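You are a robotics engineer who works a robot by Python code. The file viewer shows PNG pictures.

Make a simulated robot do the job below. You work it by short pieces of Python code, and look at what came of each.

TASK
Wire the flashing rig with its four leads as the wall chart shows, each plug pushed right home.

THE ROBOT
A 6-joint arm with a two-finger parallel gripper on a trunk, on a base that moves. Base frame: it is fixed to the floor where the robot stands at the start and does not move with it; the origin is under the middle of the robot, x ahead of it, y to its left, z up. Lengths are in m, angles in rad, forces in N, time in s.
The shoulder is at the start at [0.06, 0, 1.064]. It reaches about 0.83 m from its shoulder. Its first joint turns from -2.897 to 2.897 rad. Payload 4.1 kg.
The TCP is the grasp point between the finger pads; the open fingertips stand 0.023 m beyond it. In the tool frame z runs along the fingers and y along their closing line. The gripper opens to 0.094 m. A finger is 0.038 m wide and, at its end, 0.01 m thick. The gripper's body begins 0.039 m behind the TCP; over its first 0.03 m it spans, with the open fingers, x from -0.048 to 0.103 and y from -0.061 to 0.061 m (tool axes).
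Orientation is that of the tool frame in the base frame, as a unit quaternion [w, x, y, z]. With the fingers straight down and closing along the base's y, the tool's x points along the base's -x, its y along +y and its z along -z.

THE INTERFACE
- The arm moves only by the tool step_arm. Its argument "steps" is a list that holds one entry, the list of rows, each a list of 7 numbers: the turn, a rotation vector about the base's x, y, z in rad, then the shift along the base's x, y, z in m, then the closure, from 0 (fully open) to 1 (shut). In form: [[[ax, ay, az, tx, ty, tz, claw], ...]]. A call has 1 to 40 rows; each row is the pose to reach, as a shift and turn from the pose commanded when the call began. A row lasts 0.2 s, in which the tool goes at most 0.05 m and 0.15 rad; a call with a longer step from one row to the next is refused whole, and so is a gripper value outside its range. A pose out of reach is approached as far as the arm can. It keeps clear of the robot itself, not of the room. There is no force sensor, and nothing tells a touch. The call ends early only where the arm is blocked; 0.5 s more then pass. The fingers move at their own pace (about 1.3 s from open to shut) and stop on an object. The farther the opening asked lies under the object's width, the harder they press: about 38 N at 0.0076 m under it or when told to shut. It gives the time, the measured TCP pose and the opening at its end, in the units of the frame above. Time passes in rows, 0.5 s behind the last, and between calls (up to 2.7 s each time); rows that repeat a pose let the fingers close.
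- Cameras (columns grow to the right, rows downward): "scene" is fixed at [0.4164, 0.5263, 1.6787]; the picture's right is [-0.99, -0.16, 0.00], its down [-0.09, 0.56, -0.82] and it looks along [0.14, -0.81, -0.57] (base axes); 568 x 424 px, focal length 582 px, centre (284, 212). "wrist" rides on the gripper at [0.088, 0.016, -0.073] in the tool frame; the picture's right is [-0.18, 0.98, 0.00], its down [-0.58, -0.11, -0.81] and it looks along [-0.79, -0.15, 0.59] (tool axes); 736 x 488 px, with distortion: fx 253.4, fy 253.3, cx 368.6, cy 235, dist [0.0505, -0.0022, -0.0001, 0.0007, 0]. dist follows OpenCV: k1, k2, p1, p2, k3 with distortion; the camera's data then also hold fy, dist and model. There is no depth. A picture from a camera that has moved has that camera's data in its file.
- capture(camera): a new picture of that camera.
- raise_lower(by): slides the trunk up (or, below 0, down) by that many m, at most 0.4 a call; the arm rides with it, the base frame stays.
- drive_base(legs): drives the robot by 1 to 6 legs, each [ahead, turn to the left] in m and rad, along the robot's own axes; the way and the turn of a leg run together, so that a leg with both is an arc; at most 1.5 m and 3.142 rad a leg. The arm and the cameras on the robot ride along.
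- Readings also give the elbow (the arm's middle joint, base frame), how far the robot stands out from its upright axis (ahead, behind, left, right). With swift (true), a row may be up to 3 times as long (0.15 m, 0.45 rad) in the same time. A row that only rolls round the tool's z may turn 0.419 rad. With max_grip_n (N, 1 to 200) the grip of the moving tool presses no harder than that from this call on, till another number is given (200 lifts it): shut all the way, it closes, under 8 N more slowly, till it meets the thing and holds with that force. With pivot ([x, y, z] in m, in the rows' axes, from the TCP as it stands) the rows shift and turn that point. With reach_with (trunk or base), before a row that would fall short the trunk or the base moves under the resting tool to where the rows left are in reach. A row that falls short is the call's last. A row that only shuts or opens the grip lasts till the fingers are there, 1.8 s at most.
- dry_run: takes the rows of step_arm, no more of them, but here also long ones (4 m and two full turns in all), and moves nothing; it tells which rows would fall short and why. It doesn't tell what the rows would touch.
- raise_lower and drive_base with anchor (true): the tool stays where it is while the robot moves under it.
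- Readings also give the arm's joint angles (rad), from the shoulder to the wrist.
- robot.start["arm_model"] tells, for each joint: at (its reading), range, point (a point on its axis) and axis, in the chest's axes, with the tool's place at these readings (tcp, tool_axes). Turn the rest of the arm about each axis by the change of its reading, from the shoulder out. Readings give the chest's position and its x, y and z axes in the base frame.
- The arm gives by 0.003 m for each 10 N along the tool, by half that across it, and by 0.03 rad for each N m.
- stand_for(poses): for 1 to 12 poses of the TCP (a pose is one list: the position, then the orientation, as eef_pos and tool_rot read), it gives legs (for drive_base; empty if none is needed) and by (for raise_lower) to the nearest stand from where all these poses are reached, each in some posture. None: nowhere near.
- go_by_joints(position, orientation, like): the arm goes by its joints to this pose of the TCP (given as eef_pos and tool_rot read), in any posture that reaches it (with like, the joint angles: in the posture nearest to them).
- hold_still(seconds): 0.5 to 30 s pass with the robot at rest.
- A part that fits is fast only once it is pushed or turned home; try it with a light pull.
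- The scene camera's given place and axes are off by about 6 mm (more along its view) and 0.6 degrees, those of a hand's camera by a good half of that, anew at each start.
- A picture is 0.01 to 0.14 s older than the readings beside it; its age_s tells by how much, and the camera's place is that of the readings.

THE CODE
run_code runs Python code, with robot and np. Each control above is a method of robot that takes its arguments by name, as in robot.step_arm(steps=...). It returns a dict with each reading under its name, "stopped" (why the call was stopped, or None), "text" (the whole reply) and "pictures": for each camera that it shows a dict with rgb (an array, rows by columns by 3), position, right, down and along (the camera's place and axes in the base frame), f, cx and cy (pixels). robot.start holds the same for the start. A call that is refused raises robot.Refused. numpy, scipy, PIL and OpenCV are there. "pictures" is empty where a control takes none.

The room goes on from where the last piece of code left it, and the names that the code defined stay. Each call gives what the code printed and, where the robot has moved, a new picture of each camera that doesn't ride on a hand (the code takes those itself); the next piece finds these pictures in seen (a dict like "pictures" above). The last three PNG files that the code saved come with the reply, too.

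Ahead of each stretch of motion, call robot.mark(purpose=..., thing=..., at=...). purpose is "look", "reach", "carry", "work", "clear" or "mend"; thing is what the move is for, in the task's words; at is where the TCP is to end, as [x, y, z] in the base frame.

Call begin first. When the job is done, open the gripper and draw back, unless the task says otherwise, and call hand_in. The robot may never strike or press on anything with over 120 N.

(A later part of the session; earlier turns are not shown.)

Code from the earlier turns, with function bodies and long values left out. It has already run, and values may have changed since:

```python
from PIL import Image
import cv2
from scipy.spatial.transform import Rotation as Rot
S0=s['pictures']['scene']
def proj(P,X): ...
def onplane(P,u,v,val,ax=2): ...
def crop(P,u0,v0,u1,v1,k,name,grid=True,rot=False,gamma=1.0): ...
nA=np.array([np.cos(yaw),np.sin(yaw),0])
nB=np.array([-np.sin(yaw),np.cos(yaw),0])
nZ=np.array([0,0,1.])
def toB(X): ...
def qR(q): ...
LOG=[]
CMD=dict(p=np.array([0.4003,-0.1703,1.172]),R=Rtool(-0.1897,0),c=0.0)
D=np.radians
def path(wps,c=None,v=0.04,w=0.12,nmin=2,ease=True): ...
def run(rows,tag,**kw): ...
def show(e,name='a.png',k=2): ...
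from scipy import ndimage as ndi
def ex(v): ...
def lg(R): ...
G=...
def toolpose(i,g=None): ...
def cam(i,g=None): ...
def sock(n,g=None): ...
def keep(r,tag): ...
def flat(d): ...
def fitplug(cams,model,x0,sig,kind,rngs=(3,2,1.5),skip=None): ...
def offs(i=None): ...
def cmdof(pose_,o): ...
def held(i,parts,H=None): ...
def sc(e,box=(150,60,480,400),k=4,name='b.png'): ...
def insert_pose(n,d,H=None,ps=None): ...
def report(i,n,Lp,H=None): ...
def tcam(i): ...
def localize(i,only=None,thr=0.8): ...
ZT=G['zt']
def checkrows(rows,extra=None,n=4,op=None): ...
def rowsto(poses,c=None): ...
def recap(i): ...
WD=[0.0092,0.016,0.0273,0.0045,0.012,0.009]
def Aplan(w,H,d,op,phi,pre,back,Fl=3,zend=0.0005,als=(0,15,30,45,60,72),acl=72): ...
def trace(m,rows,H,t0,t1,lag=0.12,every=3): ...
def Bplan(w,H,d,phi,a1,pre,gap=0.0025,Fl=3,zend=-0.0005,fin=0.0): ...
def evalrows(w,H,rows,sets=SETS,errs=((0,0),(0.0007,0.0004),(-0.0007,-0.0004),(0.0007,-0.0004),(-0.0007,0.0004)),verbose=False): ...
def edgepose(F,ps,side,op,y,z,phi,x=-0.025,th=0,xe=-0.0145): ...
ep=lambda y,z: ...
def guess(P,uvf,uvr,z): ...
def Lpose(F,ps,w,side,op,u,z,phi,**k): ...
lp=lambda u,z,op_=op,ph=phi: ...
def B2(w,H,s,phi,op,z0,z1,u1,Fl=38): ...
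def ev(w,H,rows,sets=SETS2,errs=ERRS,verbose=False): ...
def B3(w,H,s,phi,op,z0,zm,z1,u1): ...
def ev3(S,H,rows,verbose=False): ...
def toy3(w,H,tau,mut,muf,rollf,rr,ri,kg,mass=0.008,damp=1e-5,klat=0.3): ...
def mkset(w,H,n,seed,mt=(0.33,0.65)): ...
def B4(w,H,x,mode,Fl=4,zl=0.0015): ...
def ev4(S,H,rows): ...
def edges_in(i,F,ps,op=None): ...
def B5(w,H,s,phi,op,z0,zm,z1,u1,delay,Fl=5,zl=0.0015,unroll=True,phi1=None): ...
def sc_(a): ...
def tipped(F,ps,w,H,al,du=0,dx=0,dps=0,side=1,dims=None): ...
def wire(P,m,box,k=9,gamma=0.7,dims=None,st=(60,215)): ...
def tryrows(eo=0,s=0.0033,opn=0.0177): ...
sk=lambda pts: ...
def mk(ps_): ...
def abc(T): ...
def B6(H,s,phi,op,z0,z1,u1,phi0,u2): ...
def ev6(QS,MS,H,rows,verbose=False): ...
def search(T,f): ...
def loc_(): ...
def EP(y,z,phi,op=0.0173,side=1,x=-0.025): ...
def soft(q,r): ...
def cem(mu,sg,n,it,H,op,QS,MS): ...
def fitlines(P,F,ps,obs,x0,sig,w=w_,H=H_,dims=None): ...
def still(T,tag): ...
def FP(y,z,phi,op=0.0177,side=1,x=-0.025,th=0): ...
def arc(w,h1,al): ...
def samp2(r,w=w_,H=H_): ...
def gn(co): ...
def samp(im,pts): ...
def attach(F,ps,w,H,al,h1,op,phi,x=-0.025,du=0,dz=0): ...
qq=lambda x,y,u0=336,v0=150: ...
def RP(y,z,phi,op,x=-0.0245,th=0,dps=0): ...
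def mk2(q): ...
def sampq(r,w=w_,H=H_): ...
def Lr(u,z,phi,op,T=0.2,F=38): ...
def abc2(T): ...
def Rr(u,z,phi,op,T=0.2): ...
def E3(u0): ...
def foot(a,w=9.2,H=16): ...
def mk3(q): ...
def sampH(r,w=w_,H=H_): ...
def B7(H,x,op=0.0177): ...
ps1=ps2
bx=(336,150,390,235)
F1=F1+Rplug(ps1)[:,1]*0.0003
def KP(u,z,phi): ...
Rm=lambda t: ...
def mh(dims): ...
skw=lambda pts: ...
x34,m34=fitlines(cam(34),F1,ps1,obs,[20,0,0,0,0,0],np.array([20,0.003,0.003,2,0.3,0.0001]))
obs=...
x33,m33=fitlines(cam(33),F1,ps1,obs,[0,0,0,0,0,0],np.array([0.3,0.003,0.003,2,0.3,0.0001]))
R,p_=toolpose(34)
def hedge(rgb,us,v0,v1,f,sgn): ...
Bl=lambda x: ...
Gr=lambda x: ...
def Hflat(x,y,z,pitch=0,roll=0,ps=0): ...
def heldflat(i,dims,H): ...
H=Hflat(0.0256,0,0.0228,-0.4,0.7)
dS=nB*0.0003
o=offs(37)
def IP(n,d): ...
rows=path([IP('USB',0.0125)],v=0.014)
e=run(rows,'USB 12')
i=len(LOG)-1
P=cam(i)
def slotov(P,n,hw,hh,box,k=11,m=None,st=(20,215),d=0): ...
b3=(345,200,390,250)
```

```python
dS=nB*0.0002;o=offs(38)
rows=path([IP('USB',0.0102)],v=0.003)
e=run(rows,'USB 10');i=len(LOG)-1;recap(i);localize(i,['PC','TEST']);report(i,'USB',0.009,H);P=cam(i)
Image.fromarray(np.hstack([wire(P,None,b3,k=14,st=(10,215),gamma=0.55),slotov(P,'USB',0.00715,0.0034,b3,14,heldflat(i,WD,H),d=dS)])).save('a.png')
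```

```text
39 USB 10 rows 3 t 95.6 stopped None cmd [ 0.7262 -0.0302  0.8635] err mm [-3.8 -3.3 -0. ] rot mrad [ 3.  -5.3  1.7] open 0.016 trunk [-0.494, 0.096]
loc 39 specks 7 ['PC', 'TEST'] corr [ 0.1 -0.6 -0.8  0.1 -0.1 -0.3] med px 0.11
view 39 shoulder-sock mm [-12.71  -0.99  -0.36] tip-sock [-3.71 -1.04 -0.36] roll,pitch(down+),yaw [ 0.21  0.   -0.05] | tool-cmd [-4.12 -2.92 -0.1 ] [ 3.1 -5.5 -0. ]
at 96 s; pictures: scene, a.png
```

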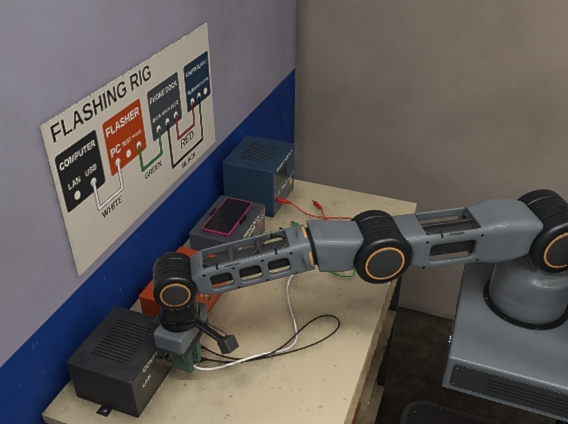

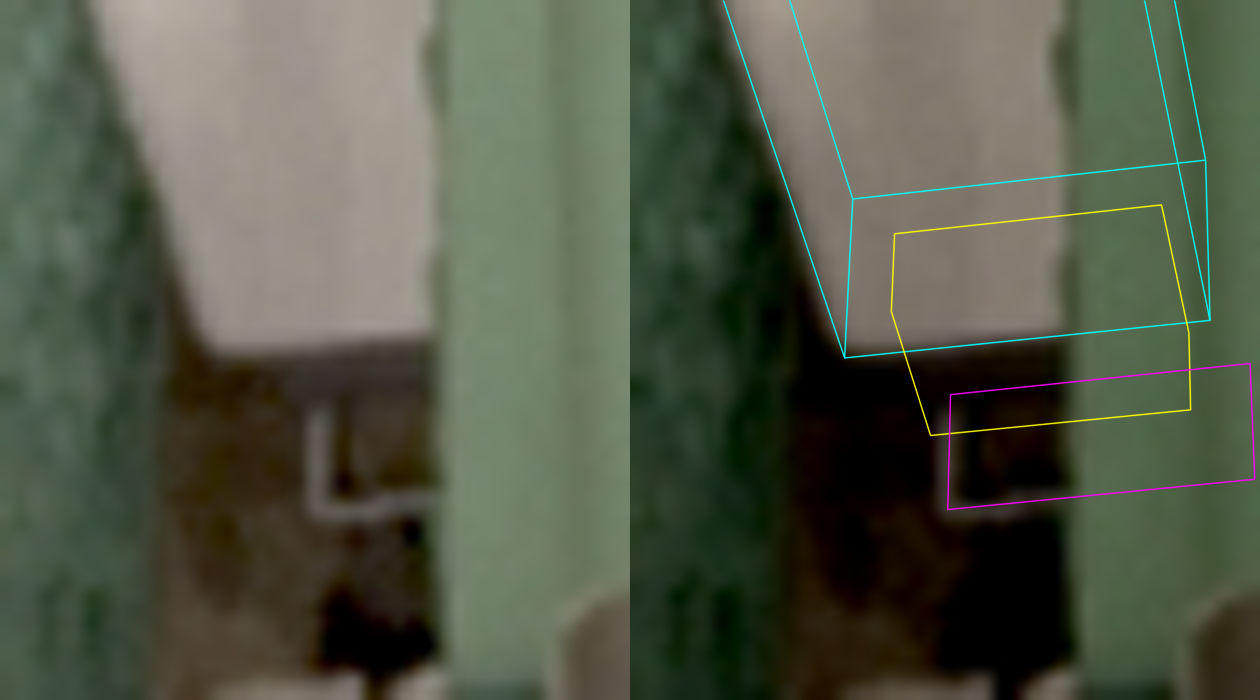

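```python
for j in(37,38,39): print(LOG[j]['r']['joint angles'],LOG[j]['r']['elbow'],LOG[j]['r']['stands out'],LOG[j]['r']['robot x, y, heading'])
print(robot.dry_run(steps=[[[0,0,0,*[float(v) for v in nA*0.018],1.0]]])['text'])
print(robot.start['arm_model'])
def quat(R): q_=Rot.from_matrix(R).as_quat();return [float(q_[3]),float(q_[0]),float(q_[1]),float(q_[2])]
p_,R=insert_pose('USB',-0.008,H)
print(robot.stand_for(poses=[[float(v) for v in p_]+quat(R)])['text'])
```

```text
[-0.555, 1.171, 0.0, 0.841, 0.003, 1.126, 0.55] [0.3718, -0.2682, 1.1519] [0.641, 0.255, 0.379, 0.268] [0.0343, -0.3664, -0.19]
[-0.532, 1.55, 0.0, 0.11, -0.012, 1.494, 0.529] [0.3846, -0.2749, 1.0326] [0.672, 0.255, 0.382, 0.268] [0.0344, -0.3664, -0.19]
[-0.531, 1.438, 0.0, 0.318, -0.003, 1.395, 0.527] [0.3898, -0.2722, 1.0675] [0.674, 0.255, 0.381, 0.268] [0.0344, -0.3664, -0.19]
would fall short: row 1 (row 1: the arm is stretched; short by 0.02 m and 0.0 rad; no clear posture reaches the last pose from here; it does with the base 0.1 m ahead and 0.0 to the left; it does with the tool turned by [0.297, -0.436, 0.0] rad about the base axes; with reach_with the robot looks for a place from which the rows are in reach)
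{'at': [-0.78226, -0.00593, 0.0, 1.7661, 0.0, 1.38143, 0.78243], 'range': [[-2.86234, 2.86234], [-1.46608, 2.05949], [0.0, 0.0], [0.03491, 2.56563], [-2.86234, 2.86234], [-2.00713, 2.00713], [-3.00197, 3.00197]], 'point': [[0.06, -0.0001, -0.1608], [0.06, -0.0001, 0.0001], [0.0596, -0.0005, 0.0937], [0.0844, 0.0241, 0.3124], [0.1644, 0.1035, 0.3277], [0.3239, 0.2621, 0.2846], [0.3239, 0.2621, 0.2146]], 'axis': [[0.0, 0.0001, -1.0], [-0.7049, 0.7093, 0.0001], [0.0, 0.0, 0.0], [-0.7049, 0.7093, 0.0001], [0.6966, 0.6923, -0.1882], [-0.7049, 0.7093, 0.0], [0.0, 0.0, -1.0]], 'slides': [False, False, False, False, False, False, False], 'tcp': [0.3239, 0.2621, 0.1076], 'tool_axes': [[-1.0, 0.0001, 0.0], [0.0001, 1.0, 0.0], [0.0, 0.0, -1.0]]}
legs: [[0.0, -1.571], [-0.3, 0.0], [0.0, 1.571]]
by: 0.0
at 96 s; pictures: scene
```

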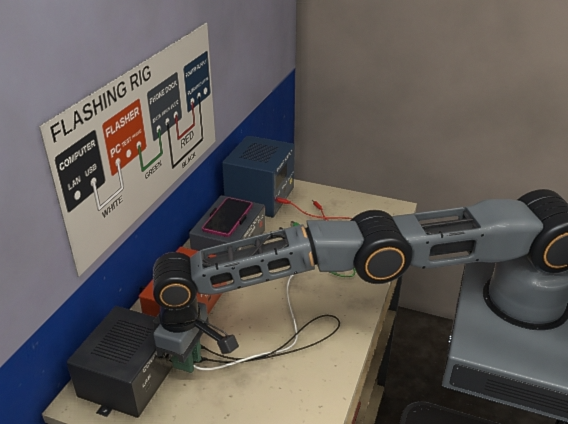

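```python
print(robot.start['stands out'],robot.start['chest position'])
for j in range(0,10): print(j,LOG[j]['tag'],LOG[j]['r'].get('stands out'),LOG[j]['r'].get('robot x, y, heading'))
S=dict(cam('S'),rgb=LOG[39]['S']['rgb'])
crop(S,380,180,568,424,5,'a.png',gamma=0.6)
for z in(0.3,0.45,0.6,0.7,0.8): print(z,[np.round(toB(onplane(S,u,v,z))[:2],3) for u,v in((472,258),(447,362),(568,385))])
Image.fromarray(S0['rgb']).resize((1136,848)).save('b.png')
```

```text
[0.377, 0.255, 0.323, 0.268] [-0.0002, 0.0007, 1.0652]
0 start [0.377, 0.255, 0.323, 0.268] [0.0013, 0.0038, 0.007]
1 drove [0.377, 0.255, 0.324, 0.268] [0.0344, -0.3664, -0.192]
2 way1 [0.43, 0.255, 0.268, 0.268] [0.0343, -0.3664, -0.19]
3 pre r2 [0.439, 0.255, 0.268, 0.268] [0.0343, -0.3664, -0.19]
4 grip r2 [0.432, 0.255, 0.268, 0.268] [0.0344, -0.3664, -0.19]
5 lift r2 [0.486, 0.255, 0.268, 0.268] [0.0343, -0.3664, -0.19]
6 lift r2 b [0.505, 0.255, 0.268, 0.268] [0.0344, -0.3664, -0.19]
7 pre psPLUS [0.617, 0.255, 0.268, 0.296] [0.0343, -0.3664, -0.19]
8 near psPLUS [0.645, 0.255, 0.268, 0.294] [0.0344, -0.3664, -0.19]
9 push1 [0.655, 0.255, 0.268, 0.294] [0.0343, -0.3664, -0.19]
0.3 [array([ 0.228, -1.249]), array([ 0.253, -0.71 ]), array([-0.087, -0.744])]
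0.45 [array([ 0.238, -1.048]), array([ 0.26 , -0.568]), array([-0.043, -0.599])]
0.6 [array([ 0.247, -0.848]), array([ 0.267, -0.427]), array([ 0.001, -0.453])]
0.7 [array([ 0.253, -0.714]), array([ 0.271, -0.332]), array([ 0.03 , -0.356])]
0.8 [array([ 0.26, -0.58]), array([ 0.275, -0.238]), array([ 0.059, -0.26 ])]
at 96 s; pictures: a.png, b.png
```

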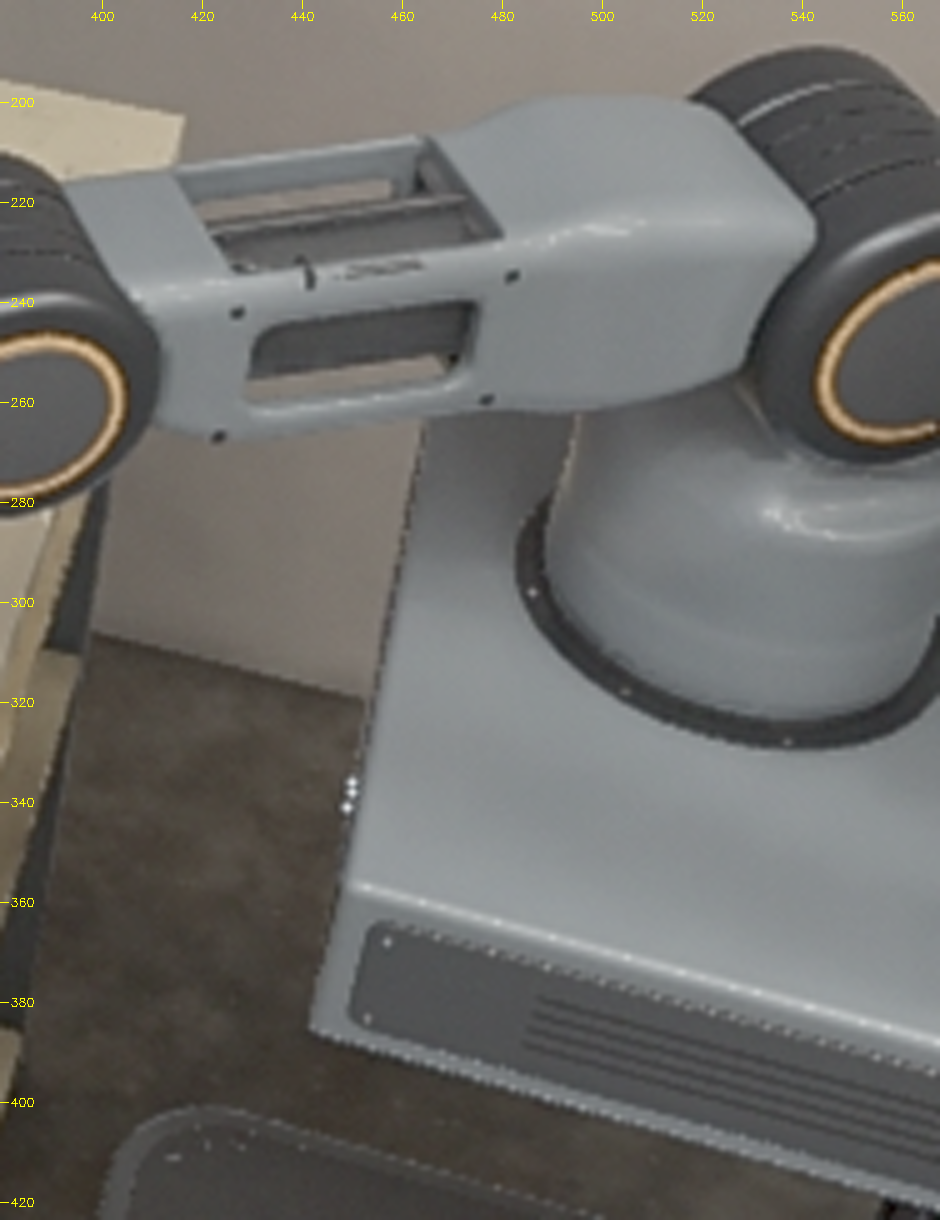

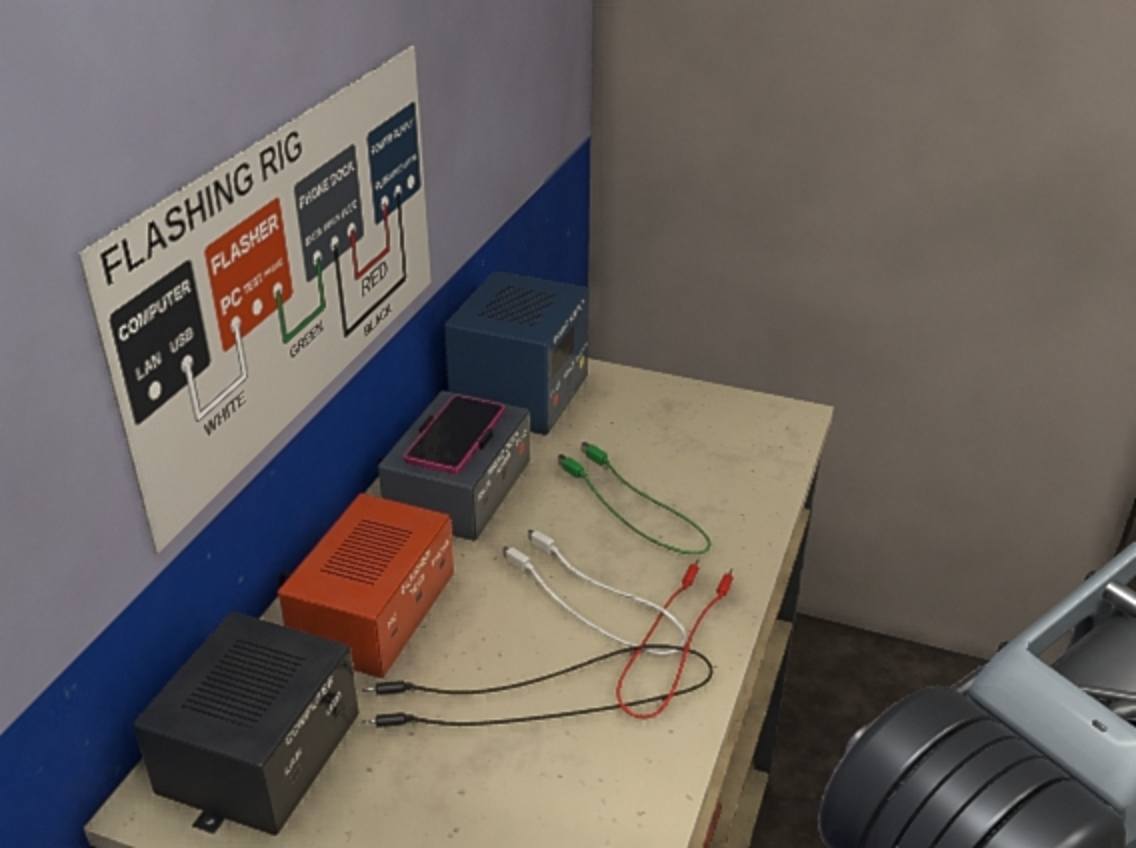

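```python
for z in(0.1,0.2,0.25,0.3,0.35,0.4): print(z,[np.round(toB(onplane(S,u,v,z))[:2],3) for u,v in((400,423),(408,404),(425,400),(470,413),(500,423))])
crop(S,340,240,470,424,6,'a.png',gamma=0.5)
print([np.round(toB(onplane(S,u,v,ZT))[:2],3) for u,v in((416,203),(385,310),(352,420))], np.round(toB(onplane(S,386,385,0.0)),3))
```

```text
0.1 [array([ 0.351, -0.599]), array([ 0.34 , -0.678]), array([ 0.292, -0.713]), array([ 0.15 , -0.712]), array([ 0.059, -0.707])]
0.2 [array([ 0.349, -0.524]), array([ 0.339, -0.598]), array([ 0.293, -0.63 ]), array([ 0.16, -0.63]), array([ 0.075, -0.625])]
0.25 [array([ 0.348, -0.486]), array([ 0.338, -0.558]), array([ 0.294, -0.589]), array([ 0.166, -0.589]), array([ 0.083, -0.584])]
0.3 [array([ 0.347, -0.449]), array([ 0.337, -0.518]), array([ 0.294, -0.548]), array([ 0.171, -0.547]), array([ 0.091, -0.543])]
0.35 [array([ 0.345, -0.411]), array([ 0.336, -0.478]), array([ 0.295, -0.507]), array([ 0.176, -0.506]), array([ 0.099, -0.502])]
0.4 [array([ 0.344, -0.373]), array([ 0.335, -0.437]), array([ 0.296, -0.465]), array([ 0.181, -0.465]), array([ 0.107, -0.46 ])]
[array([ 0.423, -0.768]), array([ 0.416, -0.335]), array([ 0.414, -0.049])] [ 0.429 -0.812  0.   ]
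at 96 s; pictures: a.png
```

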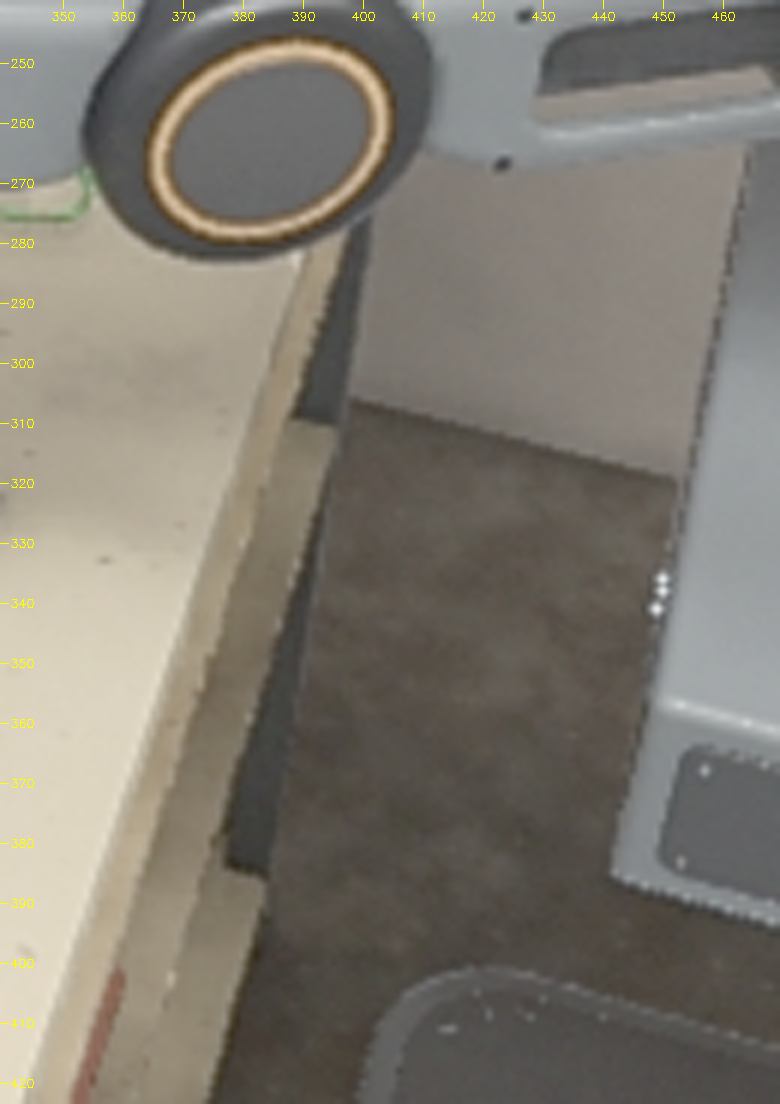

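```python
robot.mark(purpose='mend',thing='white lead plug to COMPUTER USB',at=[float(x) for x in insert_pose('USB',0.020,H)[0]])
o=(np.zeros(3),np.eye(3))
e=run(path([IP('USB',0.021)],v=0.01),'back USB')
r_=robot.drive_base(legs=[[0.045,0.0]],anchor=True);print(r_['text'])
e=keep(r_,'step ahead');e['cmd']=dict(CMD);i=len(LOG)-1
print(np.round(1000*toB(np.array(r_['eef_pos'])-CMD['p']),1),np.round(1000*toB(lg(qR(r_['tool_rot'])@CMD['R'].T)),1))
recap(i);localize(i,['PC','TEST']);report(i,'USB',0.009,H);P=cam(i)
Image.fromarray(slotov(P,'USB',0.00715,0.0034,(345,200,390,260),12,heldflat(i,WD,H),d=dS)).save('a.png')
```

```text
40 back USB rows 3 t 96.5 stopped None cmd [ 0.7138 -0.0317  0.8638] err mm [-1.2 -1.6 -0.2] rot mrad [ 5.7 -1.6  2.8] open 0.016 trunk [-0.494, 0.096]
time_s: 98.2
eef_pos: [0.6961, -0.1611, 0.8646]
tool_rot: [-0.004, 0.093, 0.996, -0.005]
opening: 0.016
joint angles: [-0.576, 1.089, 0.0, 0.995, -0.003, 1.066, 0.574]
elbow: [0.4087, -0.277, 1.1759]
trunk travel left (down, up): [-0.492, 0.098]
robot x, y, heading: [0.0784, -0.3784, -0.191]
stands out: [0.621, 0.256, 0.382, 0.268]
chest position: [0.0773, -0.3756, 1.0631]
chest axes: [[0.982, -0.1887, -0.0001], [0.1887, 0.982, -0.0002], [0.0002, 0.0001, 1.0]]
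[-0.1 -2.3  0.8] [ 1.5  0.  -1.2]
loc 41 specks 9 ['PC', 'TEST'] corr [ 0.3 -0.5 -0.9 -0.3 -0.2 -0. ] med px 0.1
view 41 shoulder-sock mm [-21.33  -1.95  -0.37] tip-sock [-12.33  -2.02  -0.37] roll,pitch(down+),yaw [ 0.19 -0.02 -0.16] | tool-cmd [-0.34 -2.26 -0.38] [ 3.2 -0.4 -2.9]
at 98 s; pictures: scene, a.png
```

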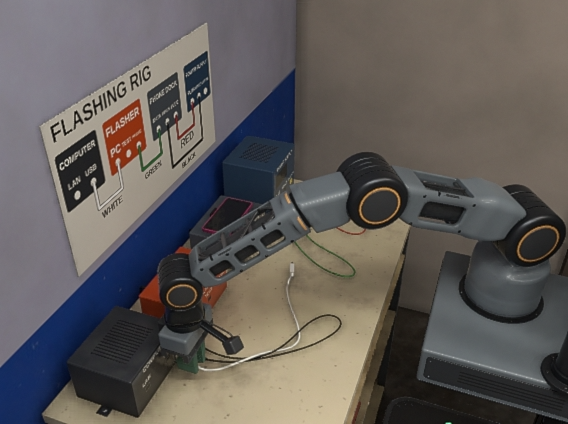

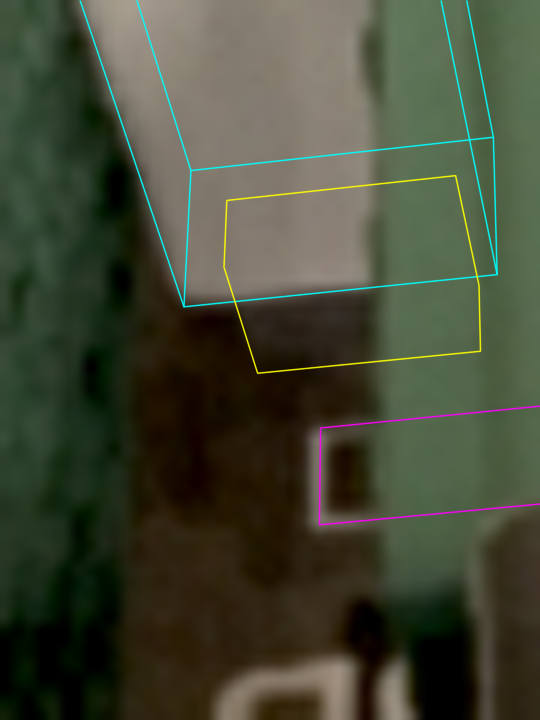

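```python
dS=nB*0.00005;o=offs(41)
robot.mark(purpose='carry',thing='white lead plug to COMPUTER USB',at=[float(x) for x in insert_pose('USB',0.0,H)[0]])
e=run(path([IP('USB',0.0105)],v=0.008),'USB 10');i=len(LOG)-1;recap(i);localize(i,['PC','TEST']);report(i,'USB',0.009,H);P=cam(i)
Image.fromarray(np.hstack([wire(P,None,b3,k=14,st=(10,215),gamma=0.55),slotov(P,'USB',0.00715,0.0034,b3,14,heldflat(i,WD,H),d=dS)])).save('a.png')
```

```text
42 USB 10 rows 3 t 99.7 stopped None cmd [ 0.7246 -0.0297  0.8642] err mm [-0.6 -2.4 -0.2] rot mrad [ 4.8 -0.4 -4. ] open 0.016 trunk [-0.492, 0.098]
loc 42 specks 7 ['PC', 'TEST'] corr [ 0.7 -1.6 -0.   0.2  0.  -0.1] med px 0.16
view 42 shoulder-sock mm [-10.6    0.54  -0.02] tip-sock [-1.6   0.47 -0.01] roll,pitch(down+),yaw [ 0.16 -0.02 -0.1 ] | tool-cmd [-0.44 -1.84 -0.41] [ 6.  -0.7 -4.7]
at 100 s; pictures: scene, a.png
```

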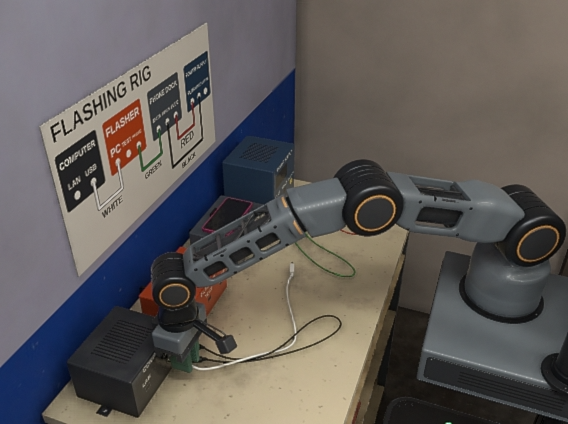

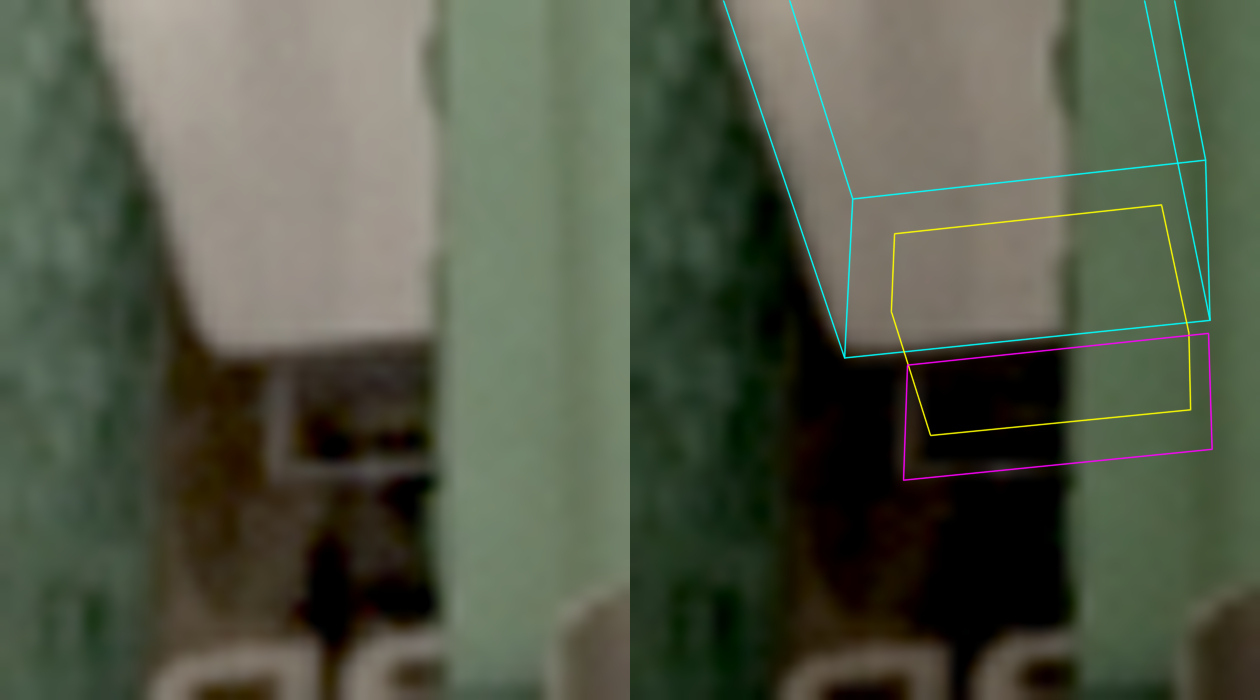

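```python
import time
show(LOG[42]);print(dS*1000,WD)
```

```text
[0.0089 0.0492 0.    ] [0.0092, 0.016, 0.0273, 0.0045, 0.012, 0.009]
at 100 s; pictures: a.png
```

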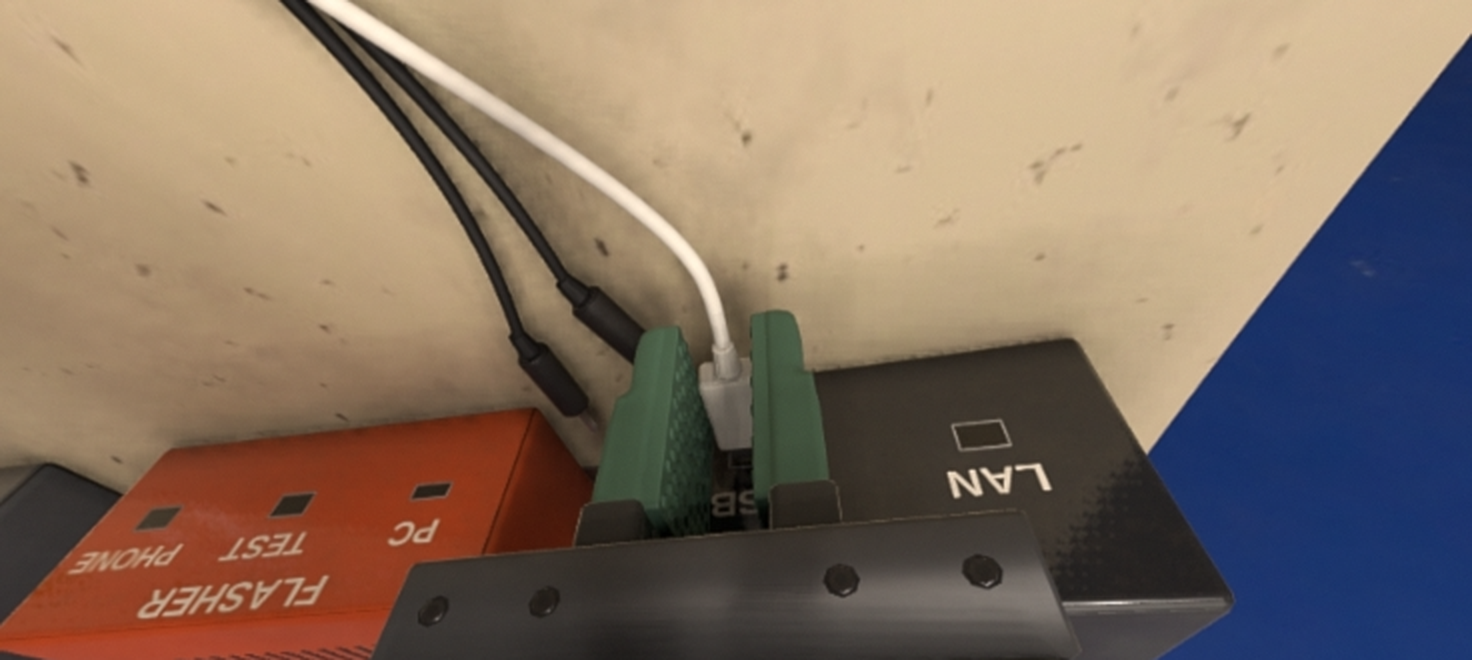

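```python
o=offs(42);dS=nB*0.0002
for d in (0.0106,0.004,-0.004):
    p_,R=IP('USB',d);print(d,np.round(1000*toB(p_-CMD['p']),2),np.round(np.degrees(lg(R@CMD['R'].T)),2))
robot.mark(purpose='work',thing='white lead plug into COMPUTER USB',at=[float(x) for x in IP('USB',0)[0]])
rows=rowsto([IP('USB',d) for d in (0.0103,0.009,0.007,0.005,0.0035)])
checkrows(rows,op=0.016)
e=run(rows,'w1 feed');i=len(LOG)-1;localize(i,['PC','TEST','PHONE']);report(i,'USB',0.009,H)
crop(e['P'],320,150,430,270,8,'a.png',gamma=0.7)
```

```text
0.0106 [ 0.   -0.26  0.02] [-0.15  0.05  0.1 ]
0.004 [ 6.6  -0.3   0.02] [-0.15  0.05  0.1 ]
-0.004 [14.6  -0.34  0.02] [-0.15  0.05  0.1 ]
clearance mm [(('rail', 'comp'), 3.6), (('block', 'comp'), 8.5), (('fingers', 'comp'), 9.1), (('rail', 'flash'), 34.4)]
43 w1 feed rows 5 t 100.9 stopped None cmd [ 0.7317 -0.03    0.8642] err mm [-3.5 -1.6  0.7] rot mrad [-1.   4.6 -5.8] open 0.016 trunk [-0.492, 0.098]
loc 43 specks 6 ['PC', 'TEST', 'PHONE'] corr [ 0.3 -1.   0.3  0.4 -0.7 -0.4] med px 0.14
view 43 shoulder-sock mm [-6.12  0.67 -0.06] tip-sock [ 2.88  0.6  -0.1 ] roll,pitch(down+),yaw [-0.35  0.26 -0.13] | tool-cmd [-2.96 -1.2  -0.35] [-0.1  3.8 -6.9]
at 101 s; pictures: scene, a.png
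```

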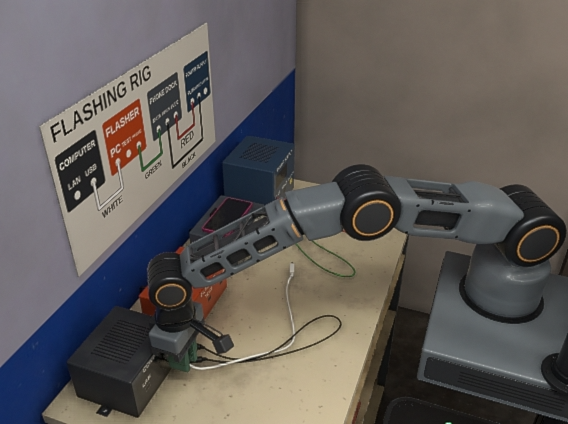

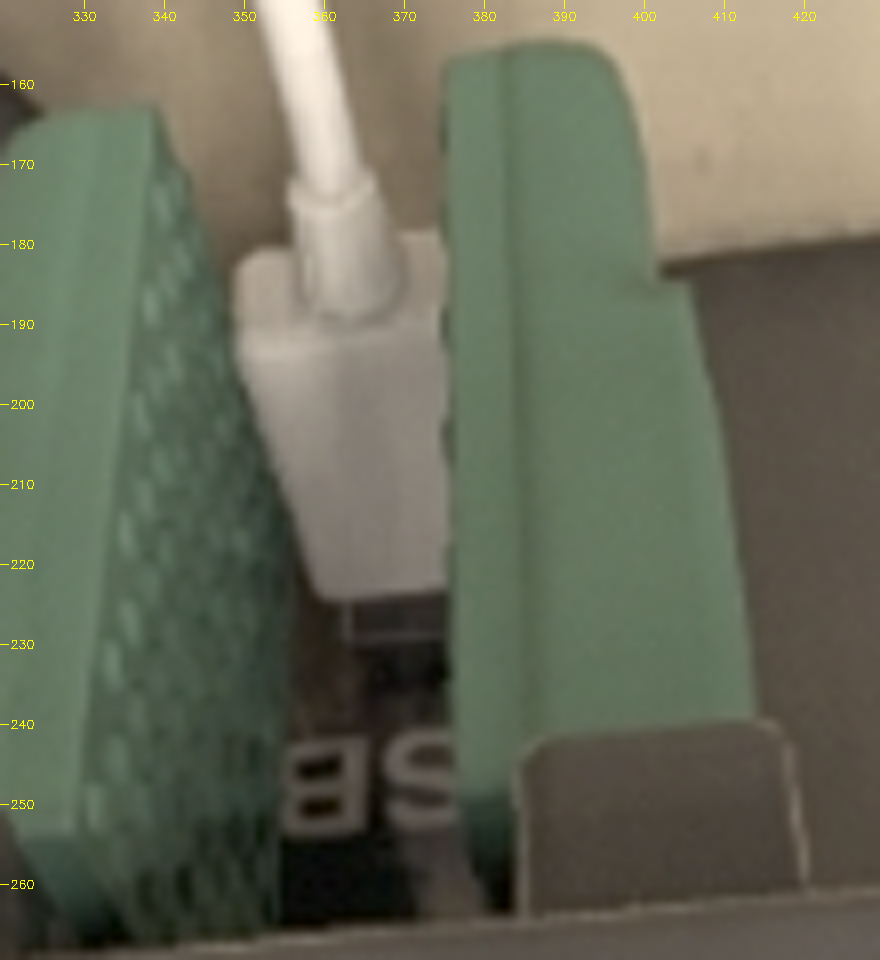

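```python
dS=nB*0.0004
rows=rowsto([IP('USB',d) for d in (0.002,0.0005,-0.001)])
e=run(rows,'w1 push');i=len(LOG)-1;localize(i,['PC','TEST','PHONE']);report(i,'USB',0.009,H)
crop(e['P'],320,150,430,270,8,'a.png',gamma=0.7)
```

```text
44 w1 push rows 3 t 101.9 stopped None cmd [ 0.7362 -0.0298  0.8642] err mm [-5.5 -1.6 -0.1] rot mrad [-1.2  6.5 -8. ] open 0.016 trunk [-0.492, 0.098]
loc 44 specks 5 ['PC', 'TEST', 'PHONE'] corr [-1.   0.   0.3 -0.1 -0.6  0.3] med px 0.09
view 44 shoulder-sock mm [-3.71  0.07 -0.27] tip-sock [ 5.29 -0.01 -0.34] roll,pitch(down+),yaw [-0.45  0.47 -0.2 ] | tool-cmd [-4.96 -1.9  -0.47] [-1.9  7.4 -8.2]
at 102 s; pictures: scene, a.png
```

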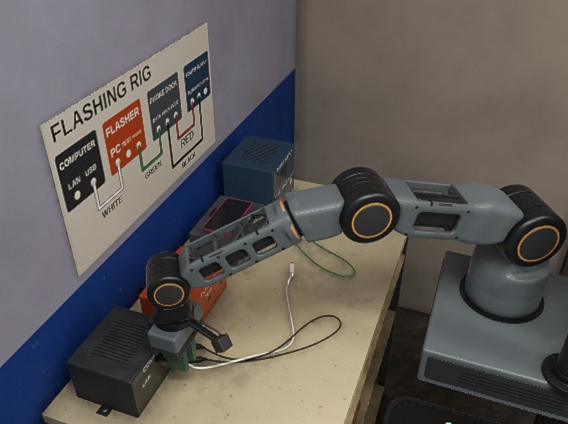

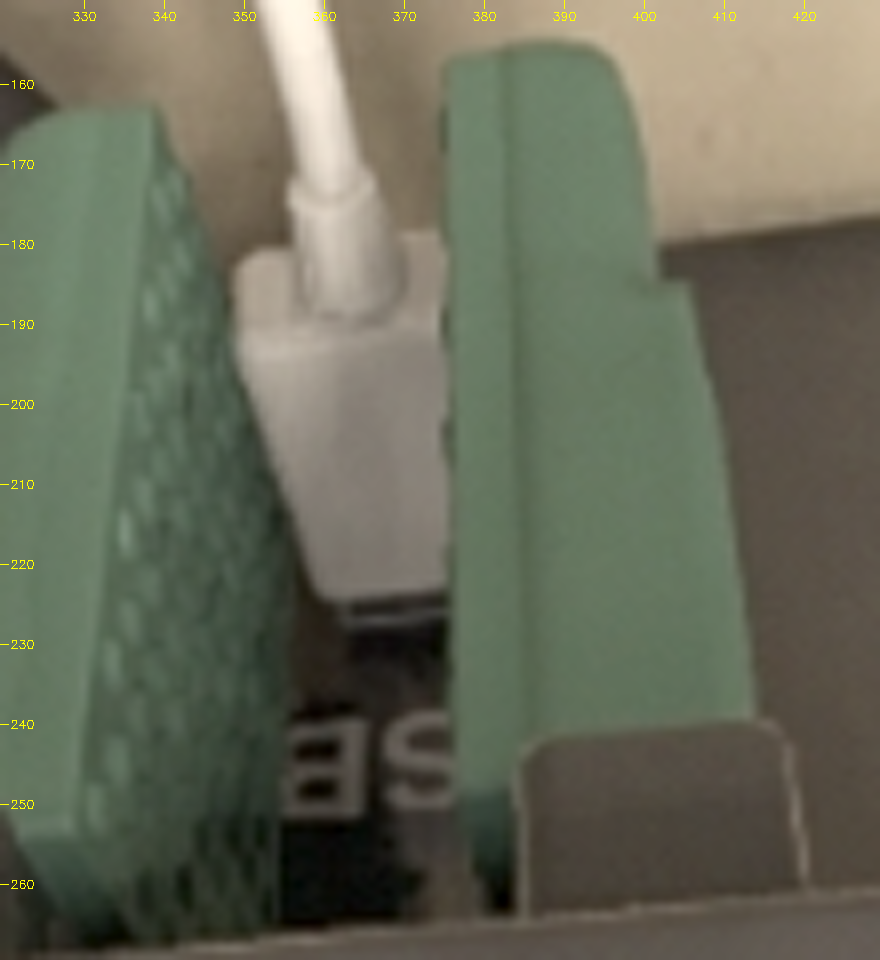

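```python
rows=rowsto([IP('USB',d) for d in (-0.0025,-0.004,-0.005)])
e=run(rows,'w1 push2');i=len(LOG)-1;localize(i,['PC','TEST','PHONE']);report(i,'USB',0.009,H)
crop(e['P'],320,150,430,270,8,'a.png',gamma=0.7)
```

```text
45 w1 push2 rows 3 t 102.8 stopped None cmd [ 0.7402 -0.0298  0.8642] err mm [-4.7 -1.3  1.2] rot mrad [-3.4  8.4 -5.9] open 0.016 trunk [-0.492, 0.098]
loc 45 specks 5 ['PC', 'TEST', 'PHONE'] corr [ 0.2 -1.  -0.7 -0.6 -1.4 -0.7] med px 0.09
view 45 shoulder-sock mm [ 0.43  0.22 -0.14] tip-sock [ 9.43  0.15 -0.22] roll,pitch(down+),yaw [-0.45  0.49 -0.19] | tool-cmd [-4.81 -1.73 -0.34] [-1.9  7.7 -8.1]
at 103 s; pictures: scene, a.png
```

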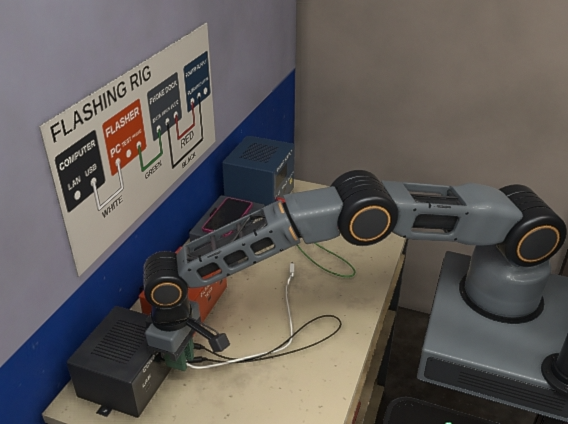

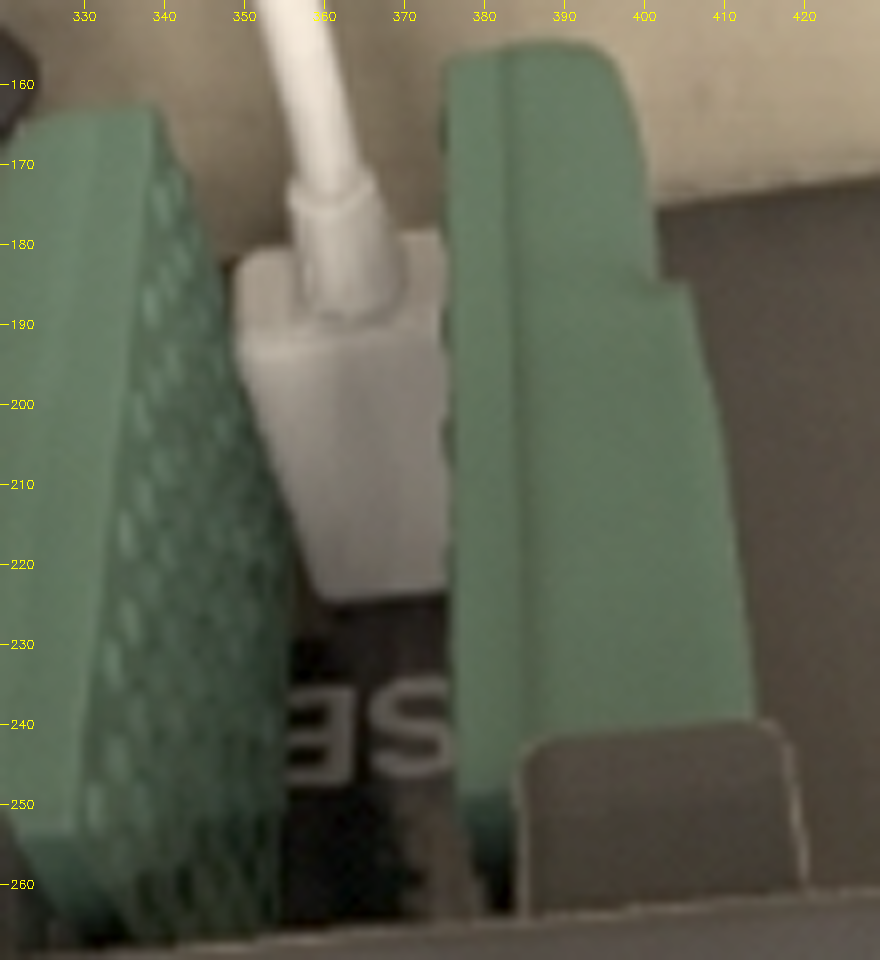

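```python
rows=rowsto([IP('USB',d) for d in (-0.0065,-0.008)])
e=run(rows,'w1 home');i=len(LOG)-1;localize(i,['PC','TEST','PHONE']);report(i,'USB',0.009,H)
crop(e['P'],320,150,430,270,8,'a.png',gamma=0.7)
```

```text
46 w1 home rows 2 t 103.5 stopped None cmd [ 0.7432 -0.0299  0.8642] err mm [-7.3 -1.3  1.4] rot mrad [-1.9 14.5 -3.9] open 0.016 trunk [-0.492, 0.098]
loc 46 specks 6 ['PC', 'TEST', 'PHONE'] corr [-0.9 -0.4 -1.  -0.4 -0.8 -0.8] med px 0.16
view 46 shoulder-sock mm [ 0.79  0.18 -0.04] tip-sock [ 9.79  0.13 -0.18] roll,pitch(down+),yaw [-0.51  0.85 -0.04] | tool-cmd [-7.31 -1.8  -0.08] [-2.9 14.  -5.5]
at 103 s; pictures: scene, a.png
```

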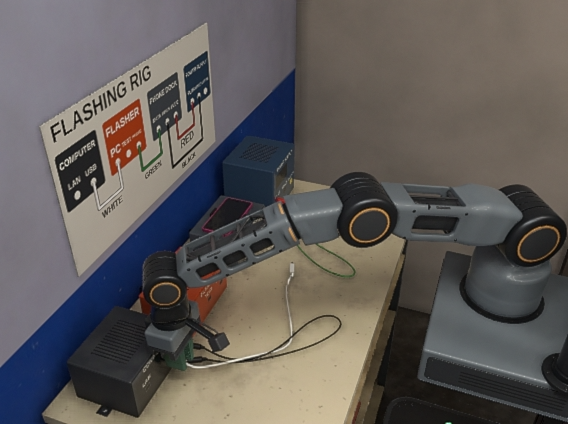

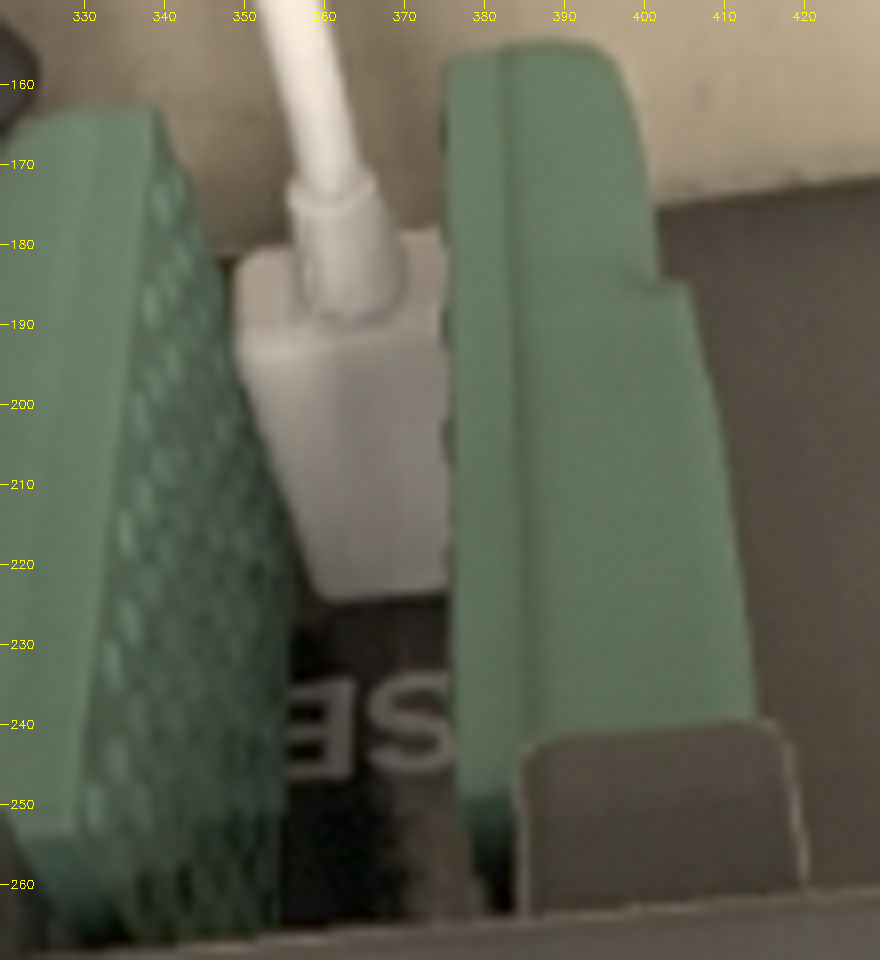

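```python
rows=rowsto([IP('USB',d) for d in (-0.004,-0.0005,0.0009)])
e=run(rows,'w1 pull');i=len(LOG)-1;localize(i,['PC','TEST','PHONE']);report(i,'USB',0.009,H)
show(e);sc(e,box=(150,220,400,400),k=5)
```

```text
47 w1 pull rows 3 t 104.3 stopped None cmd [ 0.7343 -0.0298  0.8642] err mm [ 1.1 -1.5  0.8] rot mrad [ 1.9 -5.2 -5.8] open 0.016 trunk [-0.492, 0.098]
loc 47 specks 5 ['PC', 'TEST', 'PHONE'] corr [ 0.4 -0.9 -0.2 -0.5 -0.6 -0.4] med px 0.1
view 47 shoulder-sock mm [ 0.92  0.11 -0.33] tip-sock [ 9.91  0.04 -0.29] roll,pitch(down+),yaw [-0.2  -0.26 -0.13] | tool-cmd [ 1.27 -2.   -0.85] [ 2.5 -5.2 -6.9]
at 104 s; pictures: scene, a.png, b.png
```

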